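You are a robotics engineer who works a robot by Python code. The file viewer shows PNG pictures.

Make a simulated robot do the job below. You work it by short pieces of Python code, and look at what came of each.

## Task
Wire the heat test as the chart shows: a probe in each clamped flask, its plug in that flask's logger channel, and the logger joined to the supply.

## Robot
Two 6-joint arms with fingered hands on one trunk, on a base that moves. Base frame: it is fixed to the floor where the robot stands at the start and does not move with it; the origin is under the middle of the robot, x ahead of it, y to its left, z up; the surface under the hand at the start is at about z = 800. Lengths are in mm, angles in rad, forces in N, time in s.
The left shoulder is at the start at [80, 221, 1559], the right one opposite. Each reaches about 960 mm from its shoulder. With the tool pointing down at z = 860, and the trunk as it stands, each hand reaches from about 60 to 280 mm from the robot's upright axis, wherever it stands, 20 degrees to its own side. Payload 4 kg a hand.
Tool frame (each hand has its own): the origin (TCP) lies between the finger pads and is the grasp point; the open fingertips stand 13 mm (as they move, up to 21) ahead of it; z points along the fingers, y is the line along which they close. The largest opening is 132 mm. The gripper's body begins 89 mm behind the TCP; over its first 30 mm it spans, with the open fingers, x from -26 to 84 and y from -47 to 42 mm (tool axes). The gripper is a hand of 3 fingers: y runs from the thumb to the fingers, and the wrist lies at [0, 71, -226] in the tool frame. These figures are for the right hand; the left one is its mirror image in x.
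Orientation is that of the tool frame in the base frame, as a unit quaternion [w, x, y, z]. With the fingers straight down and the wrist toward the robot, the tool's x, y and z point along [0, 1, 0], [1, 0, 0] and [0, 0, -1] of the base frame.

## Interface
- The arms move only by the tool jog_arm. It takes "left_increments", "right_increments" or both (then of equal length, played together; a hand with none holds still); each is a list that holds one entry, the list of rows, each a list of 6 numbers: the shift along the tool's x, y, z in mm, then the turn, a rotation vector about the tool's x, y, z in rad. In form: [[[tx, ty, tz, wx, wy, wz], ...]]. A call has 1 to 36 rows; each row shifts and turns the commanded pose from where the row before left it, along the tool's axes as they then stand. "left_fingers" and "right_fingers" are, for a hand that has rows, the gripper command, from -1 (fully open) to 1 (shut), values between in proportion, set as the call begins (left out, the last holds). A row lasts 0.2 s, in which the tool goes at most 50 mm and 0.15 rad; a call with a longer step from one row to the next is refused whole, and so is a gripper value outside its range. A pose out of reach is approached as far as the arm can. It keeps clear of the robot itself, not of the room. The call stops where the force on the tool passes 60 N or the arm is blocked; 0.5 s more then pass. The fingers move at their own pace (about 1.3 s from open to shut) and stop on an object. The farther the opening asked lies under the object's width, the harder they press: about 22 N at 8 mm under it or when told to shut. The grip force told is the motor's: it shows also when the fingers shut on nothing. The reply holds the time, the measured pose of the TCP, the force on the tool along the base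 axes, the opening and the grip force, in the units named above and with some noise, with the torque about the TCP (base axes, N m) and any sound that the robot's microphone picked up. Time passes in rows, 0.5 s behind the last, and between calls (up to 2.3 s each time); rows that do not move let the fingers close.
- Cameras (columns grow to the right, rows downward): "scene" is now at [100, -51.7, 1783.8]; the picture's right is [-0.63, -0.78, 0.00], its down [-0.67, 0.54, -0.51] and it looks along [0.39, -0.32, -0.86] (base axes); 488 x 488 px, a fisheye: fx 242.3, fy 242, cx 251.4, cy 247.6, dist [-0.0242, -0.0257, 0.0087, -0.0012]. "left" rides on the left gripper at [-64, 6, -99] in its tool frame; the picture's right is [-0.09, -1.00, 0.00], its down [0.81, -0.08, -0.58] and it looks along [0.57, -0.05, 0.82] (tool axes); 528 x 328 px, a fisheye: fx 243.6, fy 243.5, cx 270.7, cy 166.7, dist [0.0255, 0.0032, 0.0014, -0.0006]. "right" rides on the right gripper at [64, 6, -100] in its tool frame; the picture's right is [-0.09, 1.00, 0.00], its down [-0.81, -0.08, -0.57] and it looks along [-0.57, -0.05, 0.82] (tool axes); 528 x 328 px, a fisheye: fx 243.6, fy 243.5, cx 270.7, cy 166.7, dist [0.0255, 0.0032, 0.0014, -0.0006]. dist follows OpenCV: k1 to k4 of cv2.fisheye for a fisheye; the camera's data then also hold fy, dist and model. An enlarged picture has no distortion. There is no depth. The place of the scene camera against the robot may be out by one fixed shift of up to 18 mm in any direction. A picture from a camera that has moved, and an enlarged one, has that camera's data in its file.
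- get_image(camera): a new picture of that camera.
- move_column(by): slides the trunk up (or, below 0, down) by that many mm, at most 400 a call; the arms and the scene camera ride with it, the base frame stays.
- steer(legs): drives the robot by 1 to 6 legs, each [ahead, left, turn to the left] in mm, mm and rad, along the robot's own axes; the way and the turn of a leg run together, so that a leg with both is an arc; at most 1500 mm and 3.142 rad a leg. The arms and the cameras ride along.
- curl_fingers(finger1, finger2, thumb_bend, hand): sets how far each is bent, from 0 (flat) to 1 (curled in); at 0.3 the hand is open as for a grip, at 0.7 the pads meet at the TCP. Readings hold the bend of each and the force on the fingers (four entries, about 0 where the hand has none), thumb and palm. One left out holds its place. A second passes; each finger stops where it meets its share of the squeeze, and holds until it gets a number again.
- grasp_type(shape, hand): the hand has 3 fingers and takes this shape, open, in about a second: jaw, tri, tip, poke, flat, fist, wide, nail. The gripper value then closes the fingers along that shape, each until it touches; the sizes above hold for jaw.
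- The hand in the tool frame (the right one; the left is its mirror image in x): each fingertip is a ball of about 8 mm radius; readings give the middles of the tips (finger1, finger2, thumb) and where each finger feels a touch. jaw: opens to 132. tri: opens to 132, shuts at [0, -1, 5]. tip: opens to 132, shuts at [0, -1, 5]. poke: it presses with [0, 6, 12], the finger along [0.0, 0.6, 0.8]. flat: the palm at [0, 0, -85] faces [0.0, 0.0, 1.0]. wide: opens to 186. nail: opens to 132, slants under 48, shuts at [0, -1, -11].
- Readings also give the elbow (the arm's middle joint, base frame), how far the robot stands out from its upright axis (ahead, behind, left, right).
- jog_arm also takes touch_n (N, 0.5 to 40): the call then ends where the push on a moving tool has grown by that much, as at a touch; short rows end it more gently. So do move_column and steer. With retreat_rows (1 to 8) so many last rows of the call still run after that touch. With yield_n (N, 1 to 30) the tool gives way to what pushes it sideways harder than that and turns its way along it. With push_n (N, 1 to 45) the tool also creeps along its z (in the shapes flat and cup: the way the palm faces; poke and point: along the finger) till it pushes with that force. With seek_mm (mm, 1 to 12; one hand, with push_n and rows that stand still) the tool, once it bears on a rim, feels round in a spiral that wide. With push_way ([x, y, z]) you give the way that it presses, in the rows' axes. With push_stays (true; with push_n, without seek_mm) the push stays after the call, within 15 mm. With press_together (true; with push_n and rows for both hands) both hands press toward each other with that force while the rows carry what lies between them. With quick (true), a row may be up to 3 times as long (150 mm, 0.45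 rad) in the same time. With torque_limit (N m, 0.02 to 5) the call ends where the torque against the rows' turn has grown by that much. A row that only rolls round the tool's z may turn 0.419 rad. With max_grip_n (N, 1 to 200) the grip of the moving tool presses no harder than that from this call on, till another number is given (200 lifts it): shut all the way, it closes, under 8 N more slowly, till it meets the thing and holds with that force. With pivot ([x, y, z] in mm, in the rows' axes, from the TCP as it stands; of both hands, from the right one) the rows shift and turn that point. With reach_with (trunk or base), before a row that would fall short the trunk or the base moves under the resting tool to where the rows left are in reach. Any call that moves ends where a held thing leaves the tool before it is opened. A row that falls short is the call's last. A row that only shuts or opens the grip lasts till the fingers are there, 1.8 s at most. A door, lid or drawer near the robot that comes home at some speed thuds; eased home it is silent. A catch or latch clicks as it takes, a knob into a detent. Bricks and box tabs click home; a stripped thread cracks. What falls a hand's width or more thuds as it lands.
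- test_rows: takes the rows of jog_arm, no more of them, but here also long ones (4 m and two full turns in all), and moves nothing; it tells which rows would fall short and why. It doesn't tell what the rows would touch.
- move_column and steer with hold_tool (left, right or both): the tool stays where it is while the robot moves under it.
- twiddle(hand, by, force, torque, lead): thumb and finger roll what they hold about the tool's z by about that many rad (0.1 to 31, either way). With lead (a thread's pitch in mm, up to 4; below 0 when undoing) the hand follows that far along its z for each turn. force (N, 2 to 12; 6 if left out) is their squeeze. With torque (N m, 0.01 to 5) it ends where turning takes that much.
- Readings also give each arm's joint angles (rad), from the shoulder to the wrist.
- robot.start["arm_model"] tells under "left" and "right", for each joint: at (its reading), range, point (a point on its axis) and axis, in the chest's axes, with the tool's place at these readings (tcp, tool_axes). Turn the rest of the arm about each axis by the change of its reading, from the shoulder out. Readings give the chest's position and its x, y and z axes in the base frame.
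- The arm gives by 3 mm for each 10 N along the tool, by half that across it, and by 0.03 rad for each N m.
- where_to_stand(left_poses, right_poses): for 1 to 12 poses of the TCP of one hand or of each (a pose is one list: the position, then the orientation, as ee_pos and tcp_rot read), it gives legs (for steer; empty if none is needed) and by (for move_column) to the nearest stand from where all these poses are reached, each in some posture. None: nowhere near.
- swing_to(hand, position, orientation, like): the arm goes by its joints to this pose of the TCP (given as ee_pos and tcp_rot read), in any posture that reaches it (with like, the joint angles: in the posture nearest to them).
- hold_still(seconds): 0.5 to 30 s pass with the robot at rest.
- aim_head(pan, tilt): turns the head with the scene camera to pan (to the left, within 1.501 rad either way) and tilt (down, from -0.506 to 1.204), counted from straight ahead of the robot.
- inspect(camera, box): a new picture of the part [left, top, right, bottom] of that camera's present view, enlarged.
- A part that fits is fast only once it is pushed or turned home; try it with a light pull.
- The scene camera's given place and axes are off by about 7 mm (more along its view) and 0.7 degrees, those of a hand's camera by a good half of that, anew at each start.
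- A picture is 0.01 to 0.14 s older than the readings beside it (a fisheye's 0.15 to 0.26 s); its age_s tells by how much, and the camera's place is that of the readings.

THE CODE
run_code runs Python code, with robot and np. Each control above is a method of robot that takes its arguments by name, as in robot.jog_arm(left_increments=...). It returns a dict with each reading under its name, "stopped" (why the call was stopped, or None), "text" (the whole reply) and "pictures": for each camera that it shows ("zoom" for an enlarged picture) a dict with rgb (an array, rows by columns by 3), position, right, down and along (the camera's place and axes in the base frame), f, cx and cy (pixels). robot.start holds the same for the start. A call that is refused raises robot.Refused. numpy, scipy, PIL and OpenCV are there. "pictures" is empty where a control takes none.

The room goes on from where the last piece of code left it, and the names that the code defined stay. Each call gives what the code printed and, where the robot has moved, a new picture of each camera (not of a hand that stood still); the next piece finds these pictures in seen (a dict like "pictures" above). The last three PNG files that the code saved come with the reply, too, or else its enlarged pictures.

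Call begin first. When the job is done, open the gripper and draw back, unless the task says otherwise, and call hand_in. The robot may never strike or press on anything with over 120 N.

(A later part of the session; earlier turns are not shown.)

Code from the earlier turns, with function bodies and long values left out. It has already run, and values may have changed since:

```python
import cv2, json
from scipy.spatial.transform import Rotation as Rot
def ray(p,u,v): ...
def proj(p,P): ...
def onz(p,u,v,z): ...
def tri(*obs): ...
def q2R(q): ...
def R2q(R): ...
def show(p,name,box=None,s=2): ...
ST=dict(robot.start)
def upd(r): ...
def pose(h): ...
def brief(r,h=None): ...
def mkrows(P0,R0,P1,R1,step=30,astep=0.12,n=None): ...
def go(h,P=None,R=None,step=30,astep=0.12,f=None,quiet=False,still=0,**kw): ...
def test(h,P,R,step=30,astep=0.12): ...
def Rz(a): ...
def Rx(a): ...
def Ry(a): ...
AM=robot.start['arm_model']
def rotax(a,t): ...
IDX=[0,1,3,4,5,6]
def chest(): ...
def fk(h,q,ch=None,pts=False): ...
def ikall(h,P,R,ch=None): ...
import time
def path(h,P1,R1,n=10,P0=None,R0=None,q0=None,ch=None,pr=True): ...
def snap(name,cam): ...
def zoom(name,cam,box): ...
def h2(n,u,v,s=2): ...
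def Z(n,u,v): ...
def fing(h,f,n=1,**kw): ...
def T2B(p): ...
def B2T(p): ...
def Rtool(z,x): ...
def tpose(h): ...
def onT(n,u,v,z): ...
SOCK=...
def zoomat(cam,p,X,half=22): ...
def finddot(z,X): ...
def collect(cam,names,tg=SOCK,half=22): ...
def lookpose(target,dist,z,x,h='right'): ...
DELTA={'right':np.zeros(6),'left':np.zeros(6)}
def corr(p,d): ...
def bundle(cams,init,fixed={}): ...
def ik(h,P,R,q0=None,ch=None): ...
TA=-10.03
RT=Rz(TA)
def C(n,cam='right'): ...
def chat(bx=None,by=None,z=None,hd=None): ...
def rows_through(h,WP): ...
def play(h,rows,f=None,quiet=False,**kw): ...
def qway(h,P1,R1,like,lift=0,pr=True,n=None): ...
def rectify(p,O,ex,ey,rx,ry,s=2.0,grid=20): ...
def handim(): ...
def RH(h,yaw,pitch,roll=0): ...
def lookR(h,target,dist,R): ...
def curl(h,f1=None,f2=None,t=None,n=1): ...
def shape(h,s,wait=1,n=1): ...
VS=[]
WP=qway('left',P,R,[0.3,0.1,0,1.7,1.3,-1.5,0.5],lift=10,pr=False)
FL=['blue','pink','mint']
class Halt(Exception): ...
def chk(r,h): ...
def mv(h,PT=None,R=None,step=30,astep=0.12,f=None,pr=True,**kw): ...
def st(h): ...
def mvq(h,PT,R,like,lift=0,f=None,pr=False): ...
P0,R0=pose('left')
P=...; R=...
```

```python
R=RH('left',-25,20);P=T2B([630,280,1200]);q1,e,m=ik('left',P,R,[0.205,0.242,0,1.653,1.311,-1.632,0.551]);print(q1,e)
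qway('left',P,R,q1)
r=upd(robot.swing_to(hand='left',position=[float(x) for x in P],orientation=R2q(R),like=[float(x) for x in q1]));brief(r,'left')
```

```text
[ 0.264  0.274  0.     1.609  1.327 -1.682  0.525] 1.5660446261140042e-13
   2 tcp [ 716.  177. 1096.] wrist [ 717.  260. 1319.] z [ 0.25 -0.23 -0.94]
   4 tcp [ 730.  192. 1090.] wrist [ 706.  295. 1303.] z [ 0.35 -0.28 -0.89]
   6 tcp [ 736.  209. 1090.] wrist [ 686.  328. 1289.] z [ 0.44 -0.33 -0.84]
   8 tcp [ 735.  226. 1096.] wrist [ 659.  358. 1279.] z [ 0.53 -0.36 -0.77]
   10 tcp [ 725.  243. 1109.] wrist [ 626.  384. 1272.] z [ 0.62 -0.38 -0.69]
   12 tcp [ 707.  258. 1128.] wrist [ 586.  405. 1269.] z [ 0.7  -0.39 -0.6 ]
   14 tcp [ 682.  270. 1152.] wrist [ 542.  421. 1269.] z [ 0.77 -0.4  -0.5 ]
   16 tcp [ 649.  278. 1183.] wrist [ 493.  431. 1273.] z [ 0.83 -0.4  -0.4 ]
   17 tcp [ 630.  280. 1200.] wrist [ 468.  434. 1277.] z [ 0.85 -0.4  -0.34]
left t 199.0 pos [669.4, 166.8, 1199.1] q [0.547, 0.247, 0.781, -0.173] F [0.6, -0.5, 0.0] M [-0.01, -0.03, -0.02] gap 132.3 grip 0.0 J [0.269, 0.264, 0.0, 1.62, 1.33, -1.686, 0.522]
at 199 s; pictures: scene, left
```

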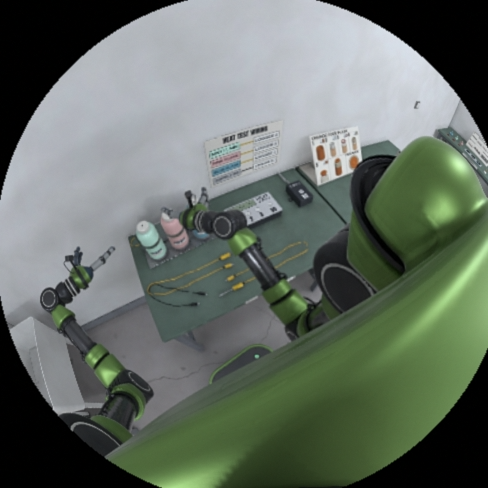

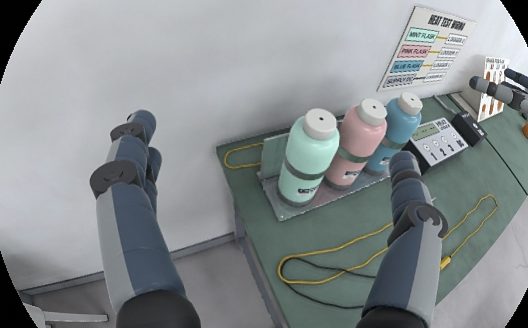

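```python
SOCK.update(bundle(['right'],SOCK))
mv('right',[600,-450,1180],RH('right',-10,20))
vs=[([786,60,1040],300,RH('left',-25,20)),([786,60,1040],220,RH('left',-30,10)),([786,0,1040],260,RH('left',-15,25,20)),([786,0,1040],330,RH('left',0,30,-25)),([786,-60,1040],240,RH('left',-25,25,-20)),([786,-120,1040],300,RH('left',-30,15,10)),([786,20,1040],230,RH('left',5,10,30))]
q=None;P0,R0=pose('left');VS=[]
for t,d,R in vs:
    P=lookR('left',t,d,R);q,w,m=path('left',P,R,P0=P0,R0=R0,q0=q,pr=False);print(B2T(P),q,round(w,1),round(m,2),fk('left',q,pts=True)[2][-2]@RT);P0,R0=P,R;VS.append((P,R))
```

```text
right delta [-0.996 -4.009 -4.867] [-0.402 -0.589 -0.183] sd [0.329 0.351 0.322] [0.056 0.054 0.035]
blue [ 783.126 -125.454 1036.282] [0.723 0.366 1.137]
ch1 [ 741.307 -305.48   855.314] [0.428 0.313 0.472]
ch2 [ 741.516 -360.497  855.227] [0.343 0.203 0.467]
ch3 [ 742.155 -415.681  854.539] [0.299 0.157 0.407]
dc [ 741.927 -485.851  854.994] [0.287 0.213 0.456]
mint [ 783.394  117.152 1034.217] [1.573 2.17  1.997]
pink [ 783.21    -4.73  1035.618] [0.744 0.419 1.017]
sup [ 741.895 -686.18   855.443] [0.344 0.518 0.48 ]
res [0.48 0.46 0.24 0.54 1.06 1.13 1.4  1.52 2.17 0.36 0.36 0.67 0.73 1.53 0.71 0.47 0.14 0.06 0.24 0.22 0.16 0.32 0.21 0.36 0.12 0.13 0.36 0.38 0.3  0.6  0.49
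 0.73 1.13 0.4  0.41 0.49 0.51 0.86 1.26 1.01 0.85 0.85 0.56 0.56 0.61 0.42 0.28 0.48 0.55 0.67 0.22 0.95 1.06 0.68 0.28 0.45 0.34]
right T [ 597.8 -451.4 1180.6] F [ 0.6 -0.8 -0.3] gap 131.6 grip 0.0 J [1.005, 0.017, 0.0, 1.874, 1.264, -1.485, 0.59] ch 1560.2 t 202.3
[ 687.583  119.133 1179.465] [-0.09   0.304  0.     1.498  1.229 -1.333  0.548] 0.0 0.36 [ 525.309  272.786 1256.7  ]
[ 722.98   104.699 1104.742] [-0.089  0.462  0.     0.928  1.481 -1.297 -0.036] 0.0 0.68 [ 565.93   277.021 1143.983]
[ 704.758    5.897 1154.75 ] [-0.394  0.364  0.     1.456  0.77  -1.129  0.699] 0.0 0.75 [ 534.295  120.3   1272.07 ]
[ 675.526   57.981 1209.653] [-0.425  0.199  0.     1.763  0.645 -0.657  1.63 ] 0.0 0.8 [ 465.165  122.002 1296.643]
[ 733.482   -3.857 1133.129] [-0.333  0.44   0.     1.149  1.402 -0.942  0.655] 0.0 0.85 [ 566.98   147.083 1206.638]
[ 675.036  -60.736 1169.645] [-0.425  0.335  0.     1.405  1.119 -1.1    0.413] 0.0 0.91 [ 523.858  106.913 1239.964]
[ 703.147   -8.374 1107.844] [-0.592  0.293  0.     1.297  0.31  -0.513  0.921] 0.0 0.97 [ 482.555   33.725 1181.866]
at 202 s; pictures: scene, right
```

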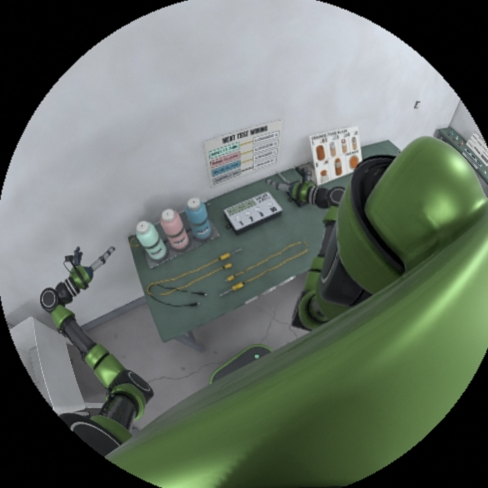

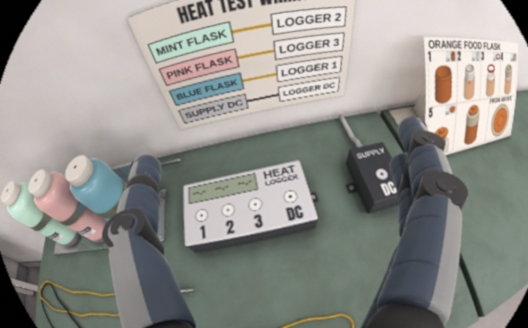

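```python
for P,R in VS:
    mv('left',B2T(P),R,pr=False);upd(robot.hold_still(seconds=1.0))
    collect('left',FL+['ch1','ch2','ch3','dc'])
mv('left',[620,60,1180],RH('left',0,20))
SOCK.update(bundle(['right','left'],SOCK))
```

```text
[('blue', np.float64(2.2), np.float64(6.3)), ('pink', np.float64(3.3), np.float64(6.0)), ('mint', np.float64(7.0), np.float64(6.1)), ('ch2', np.float64(3.5), np.float64(5.0)), ('ch3', np.float64(3.5), np.float64(5.1)), ('dc', np.float64(5.1), np.float64(7.3))]
[('blue', np.float64(3.2), np.float64(6.3)), ('pink', np.float64(2.7), np.float64(6.0)), ('mint', np.float64(6.8), np.float64(6.1)), ('ch2', np.float64(5.5), np.float64(5.1)), ('ch3', np.float64(5.5), np.float64(5.1)), ('dc', np.float64(7.1), np.float64(7.5))]
[('blue', np.float64(3.5), np.float64(6.5)), ('pink', np.float64(3.6), np.float64(6.0)), ('mint', np.float64(5.9), np.float64(6.4)), ('ch1', np.float64(4.6), np.float64(5.5)), ('ch2', np.float64(5.6), np.float64(5.8)), ('ch3', np.float64(6.1), np.float64(5.9)), ('dc', np.float64(8.3), np.float64(8.9))]
[('blue', np.float64(1.0), np.float64(6.0)), ('pink', np.float64(3.2), np.float64(6.0)), ('mint', np.float64(7.2), np.float64(6.5)), ('ch1', np.float64(5.1), np.float64(4.7)), ('ch2', np.float64(5.7), np.float64(4.8)), ('ch3', np.float64(5.9), np.float64(4.7))]
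[('blue', np.float64(1.9), np.float64(5.9)), ('pink', np.float64(5.0), np.float64(6.1)), ('mint', np.float64(10.0), np.float64(7.8)), ('ch1', np.float64(1.9), np.float64(4.6)), ('ch2', np.float64(2.1), np.float64(4.7)), ('ch3', np.float64(1.9), np.float64(4.8))]
[('blue', np.float64(4.4), np.float64(6.0)), ('pink', np.float64(6.1), np.float64(6.4)), ('ch1', np.float64(1.7), np.float64(4.9)), ('ch2', np.float64(2.2), np.float64(4.9)), ('dc', np.float64(3.4), np.float64(7.4))]
[('blue', np.float64(3.8), np.float64(7.3)), ('pink', np.float64(2.3), np.float64(6.1)), ('mint', np.float64(4.5), np.float64(6.1))]
left T [ 621.7   61.4 1178. ] F [0.4 0.3 0.7] gap 132.3 grip 0.1 J [-0.435, 0.016, 0.0, 1.874, 0.703, -0.745, 1.112] ch 1560.3 t 222.5
right delta [-0.55  -4.151 -4.777] [-0.385 -0.683 -0.16 ] sd [0.297 0.319 0.3  ] [0.052 0.048 0.032]
left delta [-4.274 -3.041 -6.372] [-0.478  0.151 -0.386] sd [0.38  0.342 0.386] [0.044 0.046 0.033]
blue [ 783.71  -125.134 1035.803] [0.281 0.289 0.379]
ch1 [ 741.68  -305.211  854.573] [0.225 0.178 0.282]
ch2 [ 741.972 -360.279  854.393] [0.2   0.153 0.286]
ch3 [ 742.335 -415.673  854.117] [0.203 0.147 0.293]
dc [ 742.548 -486.021  853.758] [0.237 0.187 0.378]
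mint [ 782.23   115.547 1036.935] [0.334 0.278 0.389]
pink [ 783.023   -4.561 1036.315] [0.281 0.214 0.349]
sup [ 741.59  -686.351  855.305] [0.33  0.501 0.463]
res [0.4  0.3  0.13 0.29 1.09 1.24 1.53 1.6  2.2  0.6  0.61 0.67 1.03 1.49 0.58 0.26 0.25 0.33 0.19 0.1  0.24 0.29 0.19 0.38 0.2  0.18 0.59 0.6  0.35 0.47 0.47
 0.52 1.15 0.19 0.22 0.27 0.22 0.68 1.25 0.9  0.72 1.09 0.81 0.87 0.88 0.88 0.46 0.4  0.37 0.42 0.14 1.15 1.45 1.47 0.36 0.45 0.39 0.64 0.79 0.7  0.18 0.15
 0.17 0.33 0.21 0.24 1.12 1.18 1.17 0.23 0.42 0.58 0.21 0.15 0.13 0.3  0.68 0.43 0.18 0.68 0.64 0.61 0.15 0.08 0.15 0.21 0.4  0.5  1.73 1.99 1.96 1.93 1.65
 1.13 0.73 0.48]
at 222 s; pictures: scene, left, 382_zoom.png, 383_zoom.png, 384_zoom.png
```

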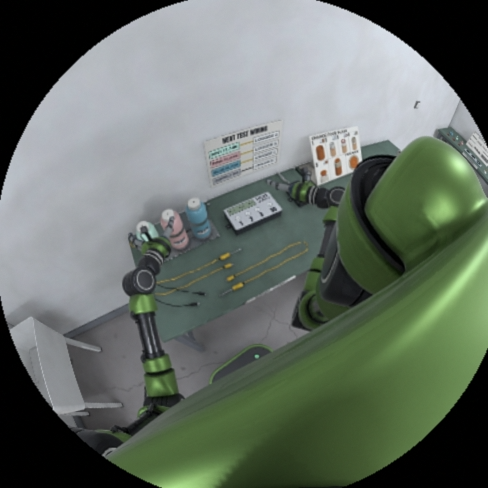

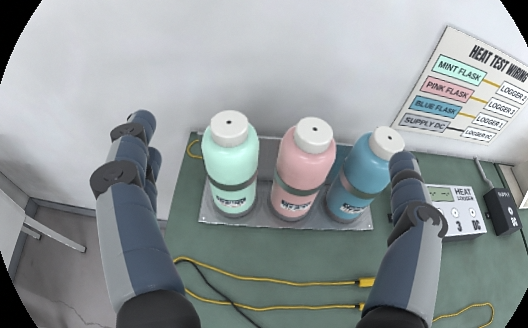

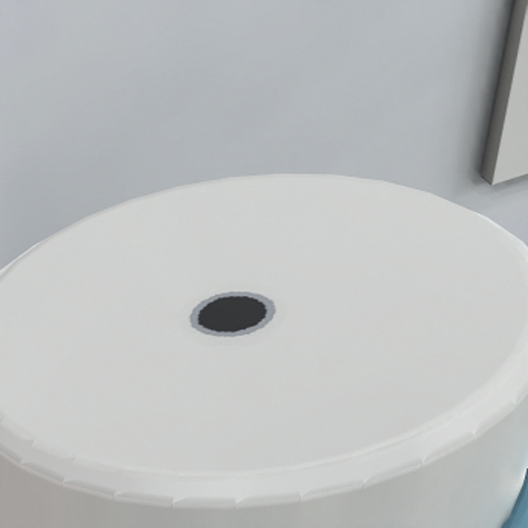

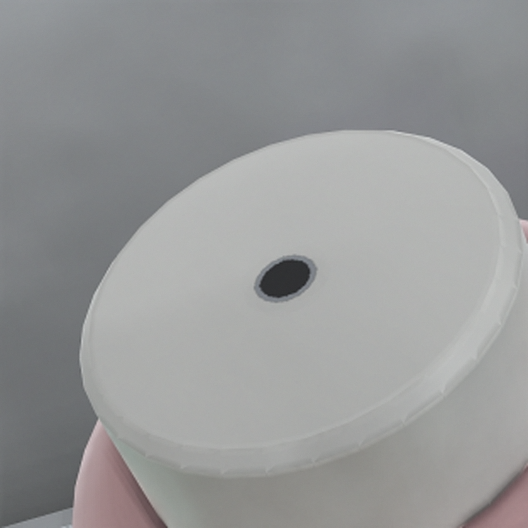

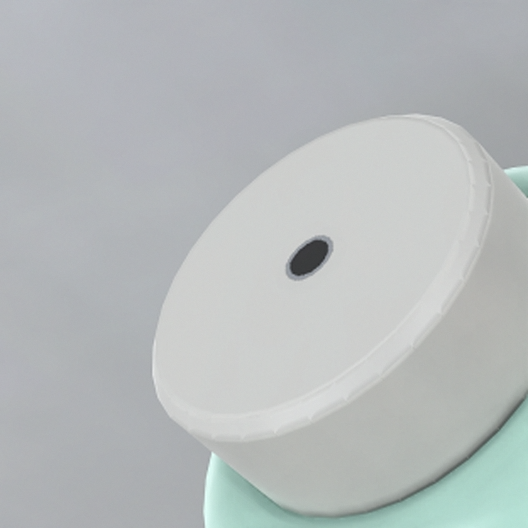

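```python
def cz(cam,box):
    z=robot.inspect(camera=cam,box=[int(b) for b in box])['pictures']['zoom'];return corr(z,DELTA[cam]) if cam in DELTA else z
def cs(cam):
    z=robot.get_image(camera=cam)['pictures'][cam];return corr(z,DELTA[cam]) if cam in DELTA else z
ims=[]
for h in('left','right'):
    r=fing(h,0.6);r=upd(robot.hold_still(seconds=0.6));P,R=pose(h)
    z0=robot.inspect(camera=h,box=[200,100,360,220])['pictures']['zoom'];z=corr(z0,DELTA[h]);im=z['rgb'].copy()
    for t in r[h+'_fingertips']:
        X=P+R@np.array(t)
        for zz,col in((z,(255,0,0)),(z0,(0,200,0))):
            c=proj(zz,X);rad=8*zz['f']/((X-zz['position'])@zz['along']);cv2.circle(im,(int(c[0]),int(c[1])),int(rad),col,1)
    ims.append(im);print(r[h+'_fingertips'],R.T@(z['position']-P),R.T@(z0['position']-P))
show(np.hstack(ims),'a.png',s=1.3)
```

```text
[[-11.7, 20.4, 4.8], [11.5, 19.8, 5.3], [-0.1, -21.5, 3.8]] [ -68.305   11.993 -104.091] [ -62.584    7.16  -100.622]
[[11.8, 21.2, 5.0], [-12.5, 20.5, 5.5], [0.2, -22.0, 3.8]] [  70.327    6.785 -101.462] [ 64.159   6.748 -99.944]
at 229 s; pictures: scene, right, left, a.png
```

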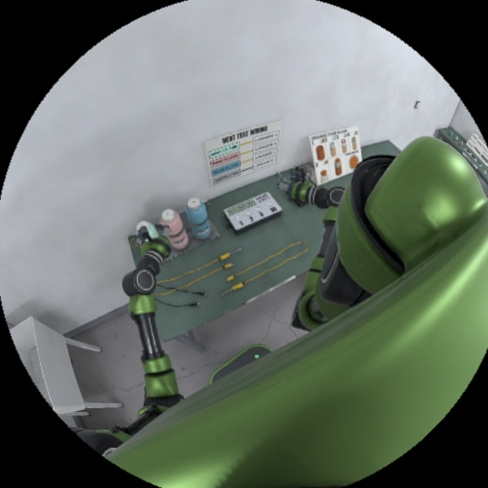

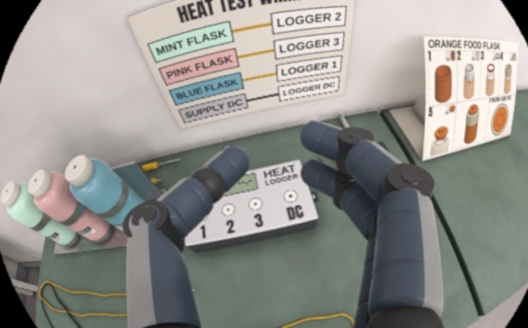

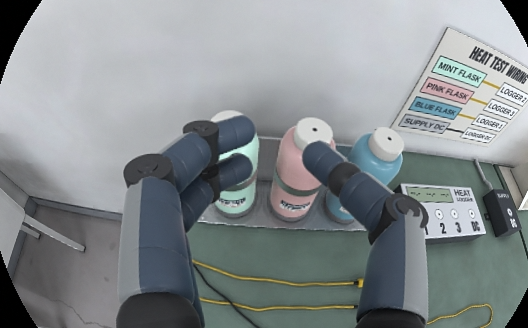

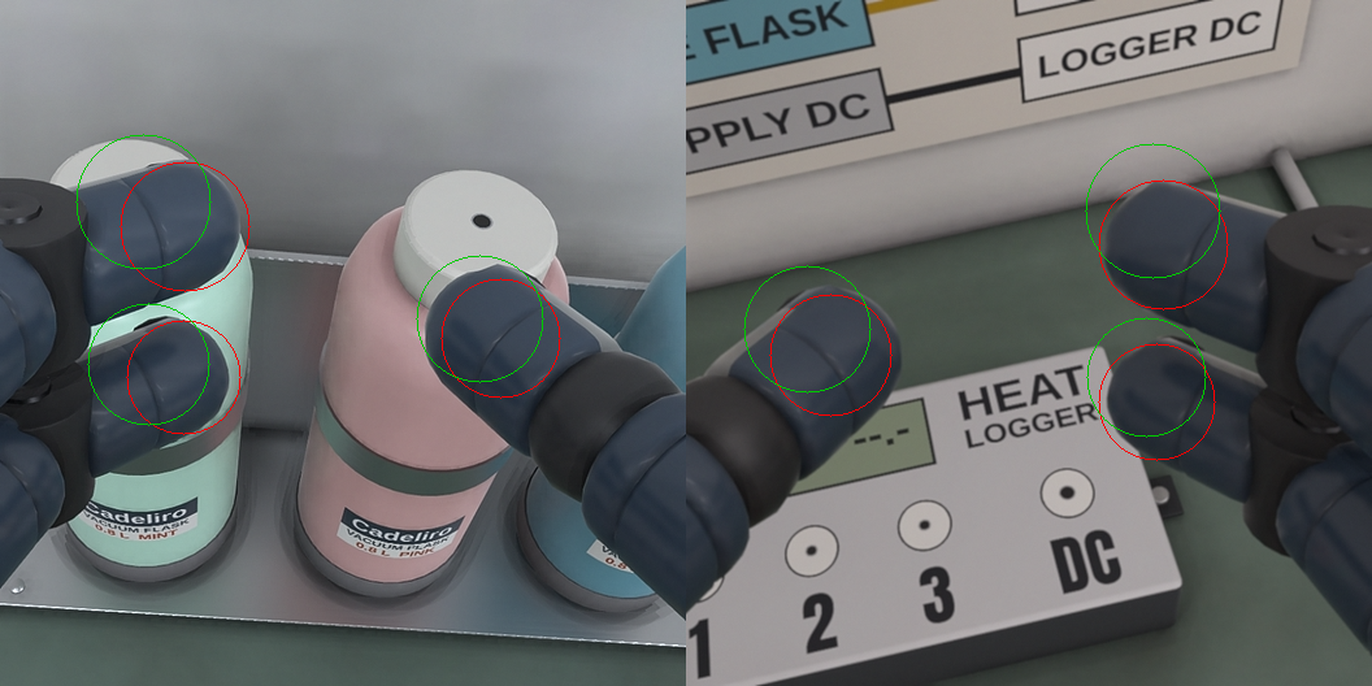

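```python
for i in range(3):
    r=robot.get_image(camera='left');print(r['pictures']['left']['position'],r['pictures']['left']['along'],[k for k in r if 'ee_pos' in k])
acc={h:dict(P=[],R=[],c=[],C=[]) for h in('left','right')}
for i in range(14):
    r=upd(robot.hold_still(seconds=0.5))
    for h in acc:
        P,R=pose(h);p=robot.get_image(camera=h)['pictures'][h]
        acc[h]['P'].append(P);acc[h]['R'].append(R);acc[h]['c'].append(p['position']);acc[h]['C'].append(np.array([p['right'],p['down'],p['along']]).T)
CT={}
for h,a in acc.items():
    P=np.mean(a['P'],0);R=Rot.from_matrix(a['R']).mean().as_matrix();c=np.mean(a['c'],0);Cm=Rot.from_matrix(a['C']).mean().as_matrix()
    print(h,np.std(a['P'],0),np.std(a['c'],0),np.degrees((Rot.from_matrix(a['R'])*Rot.from_matrix(R).inv()).as_rotvec().std(0)),np.degrees((Rot.from_matrix(a['C'])*Rot.from_matrix(Cm).inv()).as_rotvec().std(0)))
    CT[h]=(R.T@(c-P),R.T@Cm);print(CT[h])
```

```text
[ 552.4  -29.5 1271.1] [ 0.554 -0.152 -0.818] []
[ 552.4  -29.5 1271.1] [ 0.554 -0.152 -0.818] []
[ 552.4  -29.5 1271.1] [ 0.554 -0.152 -0.818] []
left [0. 0. 0.] [0. 0. 0.] [0. 0. 0.] [0.001 0.001 0.   ]
(array([ -62.584,    7.16 , -100.622]), array([[-0.093,  0.816,  0.57 ],
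       [-0.996, -0.074, -0.055],
       [-0.002, -0.573,  0.82 ]]))
right [0.    0.    0.049] [0. 0. 0.] [0. 0. 0.] [0.001 0.001 0.001]
(array([ 64.212,   6.748, -99.964]), array([[-0.095, -0.814, -0.573],
       [ 0.996, -0.076, -0.056],
       [ 0.002, -0.576,  0.818]]))
at 236 s; pictures: scene
```

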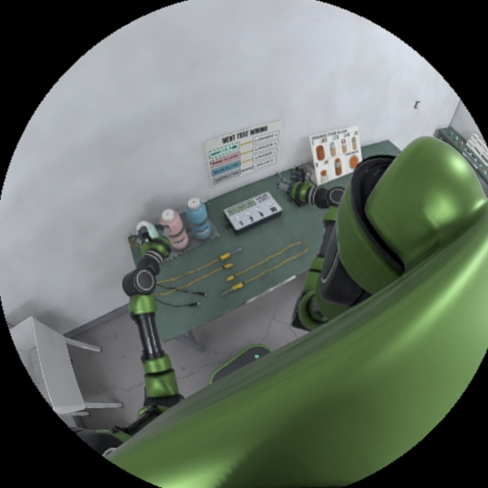

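```python
CTS={'right':[np.array(x) for x in([64.8,4.3,-99.6],[64.7,5,-98.6],[66.4,5.1,-99.3],[65.5,4.8,-97.8],[64.7,5.8,-99.3],[64.7,5.1,-100.7],[65,5.1,-98.9],[64.2,6.7,-100],[62.6,5.1,-98.5])],'left':[np.array([-62.6,7.2,-100.6]),np.array([-64.4,4.4,-99.8])]}
def fuse(z,h):
    P,R=pose(h);s=R.T@(z['position']-P)
    if np.linalg.norm(s-np.mean(CTS[h],0))<4:
        if np.linalg.norm(s-CTS[h][-1])>0.15:CTS[h].append(s)
        z=dict(z);z['position']=0.5*(z['position']+P+R@np.mean(CTS[h],0))
    return z
def cz(cam,box):
    z=robot.inspect(camera=cam,box=[int(b) for b in box])['pictures']['zoom'];return corr(fuse(z,cam),DELTA[cam]) if cam in CTS else z
def cs(cam):
    z=robot.get_image(camera=cam)['pictures'][cam];return corr(fuse(z,cam),DELTA[cam]) if cam in CTS else z
def czat(cam,X,half=30):
    p=cs(cam);c=proj(p,X);H,W=p['rgb'].shape[:2]
    c=np.array([np.clip(c[0],half,W-half),np.clip(c[1],half,H-half)])
    return cz(cam,[c[0]-half,c[1]-half,c[0]+half,c[1]+half])
def topview(p,z,ur,vr,s=2.0,grid=20):
    # picture: right = -v, up = +u
    im=rectify(p,np.array([0,0,z]),T2B([0,-1,0]),T2B([1,0,0]),(-vr[1],-vr[0]),ur,s=s,grid=grid);return im
show(topview(C('r1'),805,(380,980),(-560,260),s=1.4,grid=50),'a.png',s=1)
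for u in(420,500,560,620,700):
    print(u,[ (zz,cz_,np.round(ik('right',T2B([u,-180,zz]),Rtool([0,0,-1],[0,1,0]),[0,0.6,0,0.7,0,-1.9,0],chat(z=cz_))[1:],2).tolist()) for zz in(810,900) for cz_ in(1560,1585,1450)])
```

```text
420 [(810, 1560, [0.0, 0.09]), (810, 1585, [0.0, 0.19]), (810, 1450, [49.92, 0.0]), (900, 1560, [39.2, 0.0]), (900, 1585, [24.73, 0.0]), (900, 1450, [92.32, 0.0])]
500 [(810, 1560, [0.0, 0.21]), (810, 1585, [0.0, 0.37]), (810, 1450, [45.38, 0.0]), (900, 1560, [31.87, 0.0]), (900, 1585, [13.13, 0.0]), (900, 1450, [94.94, 0.0])]
560 [(810, 1560, [11.33, 0.18]), (810, 1585, [24.22, 0.18]), (810, 1450, [26.32, 0.0]), (900, 1560, [9.63, 0.0]), (900, 1585, [0.0, 0.06]), (900, 1450, [69.41, 0.0])]
620 [(810, 1560, [41.56, 0.18]), (810, 1585, [54.24, 0.18]), (810, 1450, [0.0, 0.08]), (900, 1560, [1.43, 0.18]), (900, 1585, [11.77, 0.18]), (900, 1450, [35.93, 0.0])]
700 [(810, 1560, [84.67, 0.18]), (810, 1585, [97.17, 0.18]), (810, 1450, [37.82, 0.18]), (900, 1560, [45.4, 0.18]), (900, 1585, [55.45, 0.18]), (900, 1450, [8.22, 0.12])]
at 236 s; pictures: a.png
```

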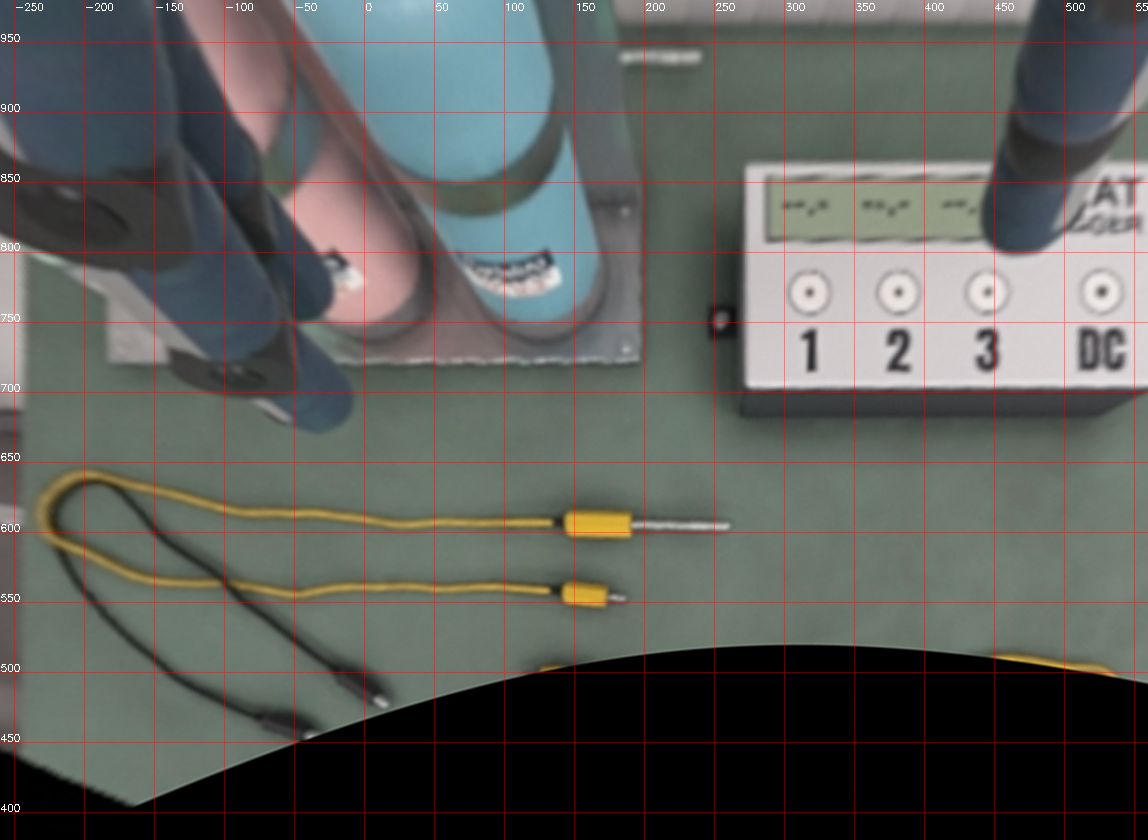

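```python
I3=(np.zeros(3),np.eye(3))
GE={}
for h in('left','right'):
    q=[0]*7;P,R,pts=fk(h,q,I3,pts=True);m=AM[h];Rr=np.eye(3);ax=[]
    for i in IDX:
        a=np.array(m['axis'][i],float);a/=np.linalg.norm(a);ax.append(Rr@a);Rr=Rr@rotax(a,-m['at'][i])
    GE[h]=dict(P=P,R=R,pts=pts,ax=ax,w=R.T@(pts[4]-P));print(h,np.array(pts).round(1),np.array(ax).round(3),GE[h]['w'])
def wrap(a):return (a+np.pi)%(2*np.pi)-np.pi
def aik(h,P,R,ch=None):
    g=GE[h];c,Cm=ch if ch is not None else chest();Pl=Cm.T@(P-c);Rl=Cm.T@R;W=Pl+Rl@g['w'];ax=g['ax'];S,E,W0=g['pts'][1],g['pts'][2],g['pts'][4]
    d=W-S;zax=ax[0];s1=np.sign(zax[2]);zz=zax*s1;ex=np.cross(zz,ax[1]);ex/=np.linalg.norm(ex);ey=np.cross(zz,ex)
    q1=s1*np.arctan2(d@ey,d@ex);r=np.hypot(d@ex,d@ey);z=d@zz
    a=np.array([(E-S)@ex,(E-S)@zz]);b=np.array([(W0-E)@ex,(W0-E)@zz]);la,lb=np.linalg.norm(a),np.linalg.norm(b);D=np.hypot(r,z)
    cc=(D*D-la*la-lb*lb)/(2*la*lb)
    if abs(cc)>1:return []
    be=np.arccos(cc);aa,ab=np.arctan2(a[1],a[0]),np.arctan2(b[1],b[0]);q4=wrap(be-(ab-aa));q2=wrap(np.arctan2(z,r)-np.arctan2(lb*np.sin(be),la+lb*np.cos(be))-aa)
    M=(rotax(ax[0],q1)@rotax(ax[1],q2)@rotax(ax[2],q4)).T@Rl@g['R'].T
    B=np.array([ax[3],ax[4],np.cross(ax[3],ax[4])]).T;sg=np.sign(ax[3]@ax[5]);N=B.T@M@B
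    out=[];m=AM[h];lo=np.array([m['range'][i][0] for i in IDX]);hi=np.array([m['range'][i][1] for i in IDX])
    for s in(-1,1):
        q6=s*np.arccos(np.clip(N[0,0],-1,1));q5=np.arctan2(s*N[1,0],-s*N[2,0]);q7=sg*np.arctan2(s*N[0,1],s*N[0,2])
        x=np.array([q1,q2,q4,q5,q6,q7]);mg=np.minimum(x-lo,hi-x);mg[2]=min(q4-0.3,mg[2]);mg=min(mg.min(),abs(q6)-0.1)
        out.append((np.array([q1,q2,0,q4,q5,q6,q7]),mg))
    return out
for h in('left','right'):print(aik(h,*pose(h)),ST[h+'_joint angles'])
```

```text
left [[  73.4  221.8  103.9]
 [  73.8  221.7    0.3]
 [ 113.3  221.5 -374.5]
 [  75.8  221.5 -484.2]
 [  76.7  221.3 -716.7]
 [  77.   221.3 -786.8]] [[-0.004  0.001  1.   ]
 [-0.    -1.     0.001]
 [-0.    -1.     0.001]
 [-0.004  0.001  1.   ]
 [-0.    -1.     0.001]
 [-0.004  0.001  1.   ]] [  -0.067   70.712 -225.621]
right [[  73.4 -219.9  104.2]
 [  73.8 -219.9    0.6]
 [ 113.3 -220.2 -374.3]
 [  75.7 -220.2 -483.9]
 [  76.7 -220.3 -716.4]
 [  77.  -220.4 -786.3]] [[ 0.004 -0.001 -1.   ]
 [ 0.    -1.     0.001]
 [-0.    -1.     0.001]
 [ 0.004 -0.001 -1.   ]
 [-0.    -1.     0.001]
 [ 0.004 -0.001 -1.   ]] [   0.042   70.692 -225.643]
[(array([-0.437,  0.029,  0.   ,  1.851,  0.7  , -0.74 ,  1.114]), np.float64(0.6400402427981701)), (array([-0.437,  0.029,  0.   ,  1.851, -2.442,  0.74 , -2.028]), np.float64(0.42031169274137303))] [-0.436, 0.014, 0.0, 1.873, 0.702, -0.744, 1.112]
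[(array([ 0.99 ,  0.026,  0.   ,  1.86 ,  1.255, -1.471,  0.591]), np.float64(0.5366289512219025)), (array([ 0.99 ,  0.026,  0.   ,  1.86 , -1.886,  1.471, -2.551]), np.float64(0.4509151515511576))] [1.002, 0.016, 0.0, 1.874, 1.262, -1.482, 0.59]
at 236 s; pictures: none, as the robot has not moved
```

```python
def stand(u,v,z,hd=0):
    b=T2B([u,v,0]);return chat(b[0],b[1],z,np.radians(TA+hd))
def RP(h,tipdir,tilt=0,roll=0):
    # straight-down grasp of a thing whose tip points along tipdir (deg in table frame); camera on the cable side
    a=Rz(tipdir)@np.array([1.,0,0]);s=1 if h=='right' else -1
    z=np.array([0,0,-1.])*np.cos(np.radians(tilt))+a*np.sin(np.radians(tilt))
    return Rtool(z,-s*a)@Rx(roll)
def marg(h,poses,ch,fam=0):
    m=9
    for P,R in poses:
        s=aik(h,T2B(P),R,ch)
        m=min(m,s[fam][1] if s else -1)
    return m
def search(h,poses,us=range(0,241,40),vs=range(-700,501,50),zs=range(1200,1581,40),hd=0,top=6,fam=0):
    res=[]
    for u in us:
        for v in vs:
            for z in zs:res.append((round(float(marg(h,poses,stand(u,v,z,hd),fam)),2),u,v,z))
    res.sort(reverse=True);return res[:top]
pick=[([606,-167,808],RP('right',-90)),([606,-167,920],RP('right',-90))]
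t=time.time();print(search('right',pick),time.time()-t)
for yaw in(0,20,40):
    ins=[([782,115,1060],RH('right',yaw,0)),([782,115,1160],RH('right',yaw,0))]
    print(yaw,search('right',pick+ins,vs=range(-500,501,50),zs=range(1300,1581,40)))
```

```text
[(-0.01, 240, -250, 1560), (-0.03, 240, 350, 1560), (-0.04, 240, -300, 1520), (-0.05, 200, 400, 1520), (-0.06, 240, 400, 1520), (-0.06, 240, -350, 1480)] 2.232028007507324
0 [(0.03, 240, 350, 1580), (-0.01, 240, 400, 1540), (-0.02, 200, 300, 1580), (-0.03, 240, 450, 1500), (-0.04, 240, 500, 1460), (-0.04, 240, 300, 1580)]
20 [(0.03, 240, 350, 1580), (-0.01, 240, 400, 1540), (-0.02, 200, 300, 1580), (-0.03, 240, 450, 1500), (-0.04, 240, 500, 1460), (-0.04, 240, 300, 1580)]
40 [(0.03, 240, 350, 1580), (-0.02, 240, -200, 1580), (-0.02, 200, 300, 1580), (-0.04, 240, 300, 1580), (-0.05, 240, 400, 1540), (-0.07, 240, -250, 1540)]
at 236 s; pictures: none, as the robot has not moved
```

```python
pick=[([606,-167,808],RP('left',-90)),([606,-167,950],RP('left',-90))]
for yaw in(-40,-20,0):
    ins=[([782,115,1060],RH('left',yaw,0)),([782,115,1160],RH('left',yaw,0))]
    print(yaw,search('left',pick+ins,vs=range(-500,501,50),zs=range(1300,1581,40)))
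for z in(1560,1480,1400):
    ch=stand(0,0,z)
    print(z,[aik('left',T2B(P),R,ch)[:1] for P,R in pick+ins])
pickA=[([447,-150,808],RP('right',90)),([447,-150,950],RP('right',90))]
for yaw in(40,20,0):
    ins=[([783,-5,1060],RH('right',yaw,0)),([783,-5,1160],RH('right',yaw,0))]
    print('A',yaw,search('right',pickA+ins,us=range(-80,241,40),vs=range(-500,501,50),zs=range(1300,1581,40)))
```

```text
-40 [(0.54, 120, 100, 1380), (0.52, 240, 100, 1460), (0.52, 80, 100, 1340), (0.52, 40, 50, 1340), (0.52, 0, 50, 1300), (0.51, 160, 100, 1420)]
-20 [(0.69, 160, -50, 1500), (0.68, 200, -50, 1540), (0.67, 120, -50, 1500), (0.65, 120, 0, 1460), (0.64, 240, 0, 1540), (0.64, 240, -50, 1540)]
0 [(0.7, 240, -100, 1580), (0.69, 240, -150, 1580), (0.69, 160, -100, 1540), (0.67, 200, -100, 1580), (0.66, 200, -150, 1540), (0.65, 200, -100, 1540)]
1560 [[], [(array([-0.699,  0.742,  0.   ,  0.536, -0.608, -0.809, -2.118]), np.float64(0.23608823964409648))], [(array([-0.067,  0.396,  0.   ,  0.768,  2.067, -0.733, -0.629]), np.float64(0.46754765118429403))], [(array([-0.067,  0.276,  0.   ,  1.256,  1.621, -0.63 , -0.061]), np.float64(0.5298991399051778))]]
1480 [[], [(array([-0.699,  0.643,  0.   ,  0.956, -0.487, -1.083, -2.324]), np.float64(0.6563172139031763))], [(array([-0.067,  0.287,  0.   ,  1.181,  1.708, -0.636, -0.169]), np.float64(0.5358419533430095))], [(array([-0.067,  0.27 ,  0.   ,  1.498,  1.306, -0.656,  0.331]), np.float64(0.5557176315027891))]]
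1400 [[(array([-0.699,  0.699,  0.   ,  0.672, -0.563, -0.886, -2.187]), np.float64(0.3723791599416895))], [(array([-0.699,  0.652,  0.   ,  1.173, -0.445, -1.286, -2.433]), np.float64(0.5684967664600484))], [(array([-0.067,  0.266,  0.   ,  1.445,  1.379, -0.643,  0.24 ]), np.float64(0.5427809860729336))], [(array([-0.067,  0.312,  0.   ,  1.675,  1.062, -0.739,  0.648]), np.float64(0.6394780242870767))]]
A 40 [(0.64, 200, -150, 1580), (0.62, 160, -200, 1540), (0.6, 160, -100, 1580), (0.59, 200, -200, 1580), (0.58, 120, -200, 1500), (0.56, 200, -100, 1580)]
A 20 [(0.57, 80, 250, 1540), (0.57, 80, -100, 1540), (0.55, 160, 200, 1580), (0.55, 120, 200, 1580), (0.54, 160, -50, 1580), (0.54, 120, 250, 1580)]
A 0 [(0.73, 120, 300, 1580), (0.72, 80, 350, 1540), (0.71, 160, 350, 1580), (0.71, 120, 350, 1580), (0.68, 160, 300, 1580), (0.68, 80, 300, 1540)]
at 236 s; pictures: none, as the robot has not moved
```

```python
r=fing('left',-1)
a=czat('left',T2B([600,160,803]),50);b=robot.inspect(camera='scene',box=[140,270,190,315])['pictures']['zoom']
show(np.hstack([a['rgb'],cv2.resize(b['rgb'],(528,528))]),'a.png',s=1.2)
```

```text
at 237 s; pictures: scene, left, a.png
```

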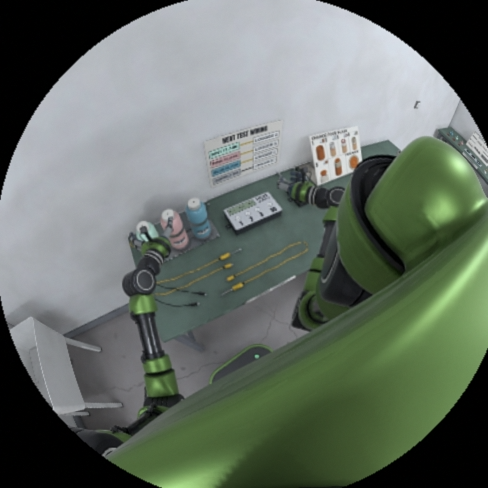

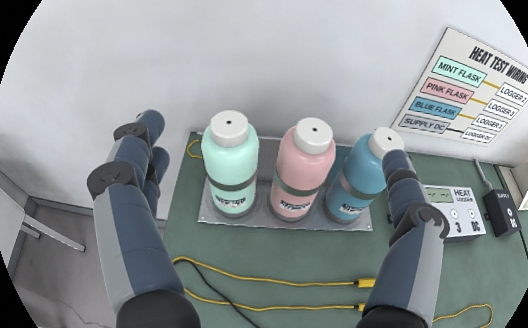

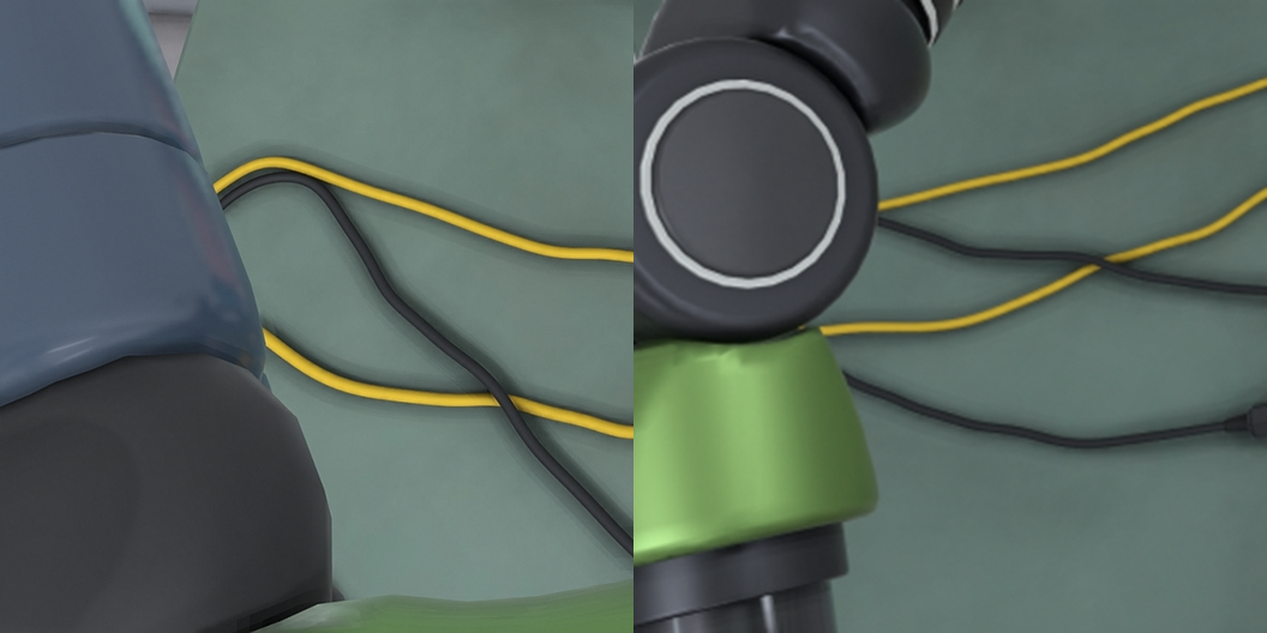

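```python
mv('left',[540,230,1290],RH('left',-10,10))
mv('right',[540,-420,1290],RH('right',5,10))
def baseT():
    b=ST['robot x, y, heading'];p=B2T([b[0],b[1],0]);return p[0],p[1],np.degrees(b[2])-TA
def drive(u,v,hd=0,**kw):
    b=ST['robot x, y, heading'];dh=np.radians(TA+hd)-b[2]
    if abs(dh)>0.02:
        r=upd(robot.steer(legs=[[0,0,float(dh)]],**kw));b=ST['robot x, y, heading']
        if r['stopped']:raise Halt(r['stopped'])
    d=T2B([u,v,0])[:2]-np.array(b[:2]);c,s=np.cos(b[2]),np.sin(b[2])
    r=upd(robot.steer(legs=[[float(c*d[0]+s*d[1]),float(-s*d[0]+c*d[1]),0]],**kw))
    print('base',np.round(baseT(),1),r['stopped'])
    if r['stopped']:raise Halt(r['stopped'])
def column(z,**kw):
    r=upd(robot.move_column(by=float(z-ST['chest position'][2]),**kw));print('chest',ST['chest position'],r['stopped'])
    if r['stopped']:raise Halt(r['stopped'])
drive(110,0);column(1450);st('left');st('right')
r=upd(robot.aim_head(pan=-0.25,tilt=0.95))
```

```text
left T [ 539.1  232.6 1289.2] F [0.5 0.1 0.4] gap 131.4 grip 0.0 J [0.188, -0.105, 0.0, 2.222, 1.286, -1.363, 0.716] ch 1560.3 t 239.5
right T [ 540.7 -418.5 1290. ] F [-0.4 -0.7  0.5] gap 26.5 grip 0.0 J [1.152, 0.045, 0.0, 2.066, 1.553, -1.806, 0.642] ch 1560.3 t 241.0
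base [106.4   1.1   0.2] None
chest [110.2, -20.1, 1451.4] None
left T [ 680.8  136.1 1181.8] F [ 0.2 -0.4 -0.1] gap 131.4 grip 0.1 J [0.19, -0.105, 0.0, 2.224, 1.286, -1.365, 0.716] ch 1451.4 t 246.3
right T [ 567.5 -506.7 1182.4] F [-0.2 -0.4  0.2] gap 26.5 grip 0.1 J [1.152, 0.045, 0.0, 2.068, 1.555, -1.808, 0.642] ch 1451.4 t 246.3
at 248 s; pictures: scene, right, left
```

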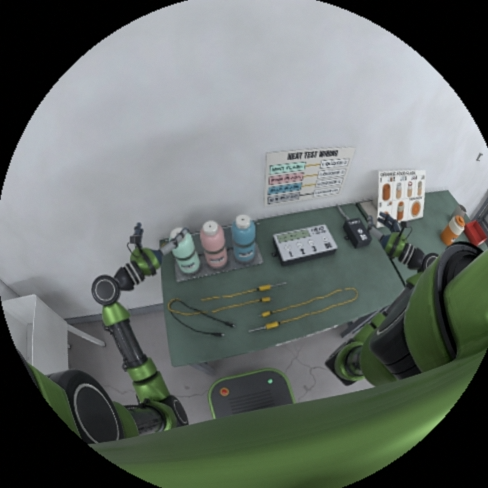

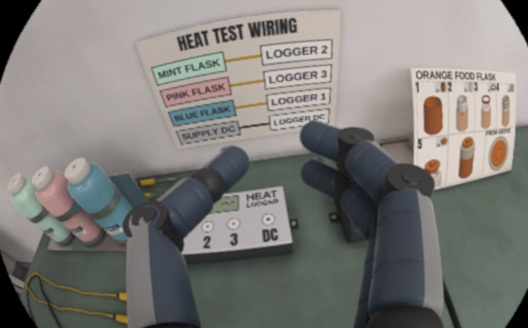

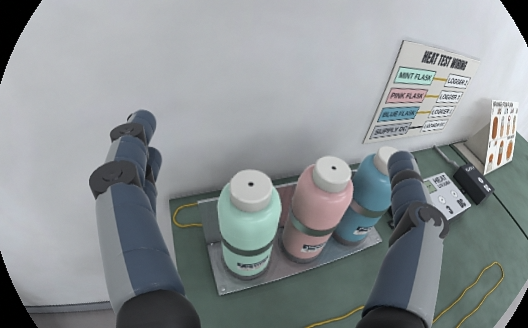

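```python
def hole(cam,k,half=22,pr=True):
    z=czat(cam,SOCK[k],half);b=finddot(z,SOCK[k])
    if b is None:print(k,'not found');return None
    X=onz(z,*b[0],SOCK[k][2])
    if pr:print(cam,k,B2T(X).round(1),'diff',B2T(X-SOCK[k]).round(1))
    return X
for k in('mint','pink'):hole('left',k)
for k in('ch3','dc'):hole('right',k)
def sol(h,PT,R,fam=0):
    s=aik(h,T2B(PT),R)
    if not s:raise Halt('unreachable')
    return s[fam]
def qway(h,P1,R1,like=None,lift=0,pr=True,n=None,fam=0):
    q0=aik(h,*pose(h));qm=np.array(ST[h+'_joint angles']);q0=min(q0,key=lambda s:np.abs(s[0]-qm).max())[0] if q0 else qm
    q1,mg=aik(h,np.array(P1,float),R1)[fam]
    if pr:print('q1',q1,'margin',round(mg,2))
    P0,R0=pose(h)
    if n is None:n=int(np.ceil(max(np.abs(q1-q0).max()/0.1,np.linalg.norm(P1-P0)/30)))+1
    WP=[]
    for i in range(1,n+1):
        s=i/n;p,r,pts=fk(h,q0+(q1-q0)*s,pts=True);p=p+np.array([0,0,lift*np.sin(np.pi*s)]);WP.append((p,r))
        if pr and(i%max(1,n//7)==0 or i==n):print('  ',i,'tcp',B2T(p).round(),'wrist',B2T(pts[-2]).round(),'z',(RT.T@r[:,2]).round(2),'cam',(RT.T@r[:,0]).round(2)*(1 if h=='right' else -1))
    WP[-1]=(np.array(P1,float),R1)
    return WP
def mvq(h,PT,R,lift=0,f=None,pr=False,fam=0):
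    WP=qway(h,T2B(PT),R,lift=lift,pr=pr,fam=fam);r=play(h,rows_through(h,WP),f=f,quiet=True);chk(r,h);st(h);return r
WP=qway('left',T2B([590,-150,990]),RP('left',-90))
```

```text
left mint [ 782.   116.  1036.9] diff [-0.3  0.5  0. ]
left pink [ 782.8   -4.1 1036.3] diff [-0.2  0.4  0. ]
right ch3 [ 743.5 -414.1  854.1] diff [ 1.2  1.6 -0. ]
right dc [ 744.  -484.5  853.8] diff [1.4 1.5 0. ]
q1 [-0.84   0.364  0.     1.611 -0.5   -1.48  -2.384] margin 0.53
   4 tcp [ 704.   94. 1174.] wrist [ 524.  241. 1216.] z [ 0.92 -0.39 -0.05] cam [-0.12 -0.41  0.91]
   8 tcp [ 713.   36. 1164.] wrist [ 547.  198. 1212.] z [ 0.84 -0.55  0.03] cam [-0.44 -0.64  0.63]
   12 tcp [ 705.  -29. 1143.] wrist [ 564.  149. 1210.] z [ 0.68 -0.74  0.01] cam [-0.71 -0.66  0.24]
   16 tcp [ 683.  -89. 1110.] wrist [ 574.   96. 1209.] z [ 0.46 -0.88 -0.13] cam [-0.88 -0.44 -0.16]
   20 tcp [ 653. -134. 1068.] wrist [ 575.   40. 1209.] z [ 0.22 -0.9  -0.37] cam [-0.89 -0.04 -0.45]
   24 tcp [ 624. -157. 1026.] wrist [ 568.  -19. 1210.] z [ 0.03 -0.77 -0.64] cam [-0.73  0.42 -0.54]
   28 tcp [ 602. -161.  996.] wrist [ 552.  -78. 1212.] z [-0.06 -0.48 -0.88] cam [-0.43  0.8  -0.41]
   32 tcp [ 591. -152.  988.] wrist [ 527. -136. 1215.] z [-0.03 -0.1  -0.99] cam [-0.08  0.99 -0.1 ]
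   33 tcp [ 590. -150.  990.] wrist [ 519. -150. 1216.] z [ 0. -0. -1.] cam [ 0.  1. -0.]
at 248 s; pictures: 458_zoom.png, 460_zoom.png, 462_zoom.png
```

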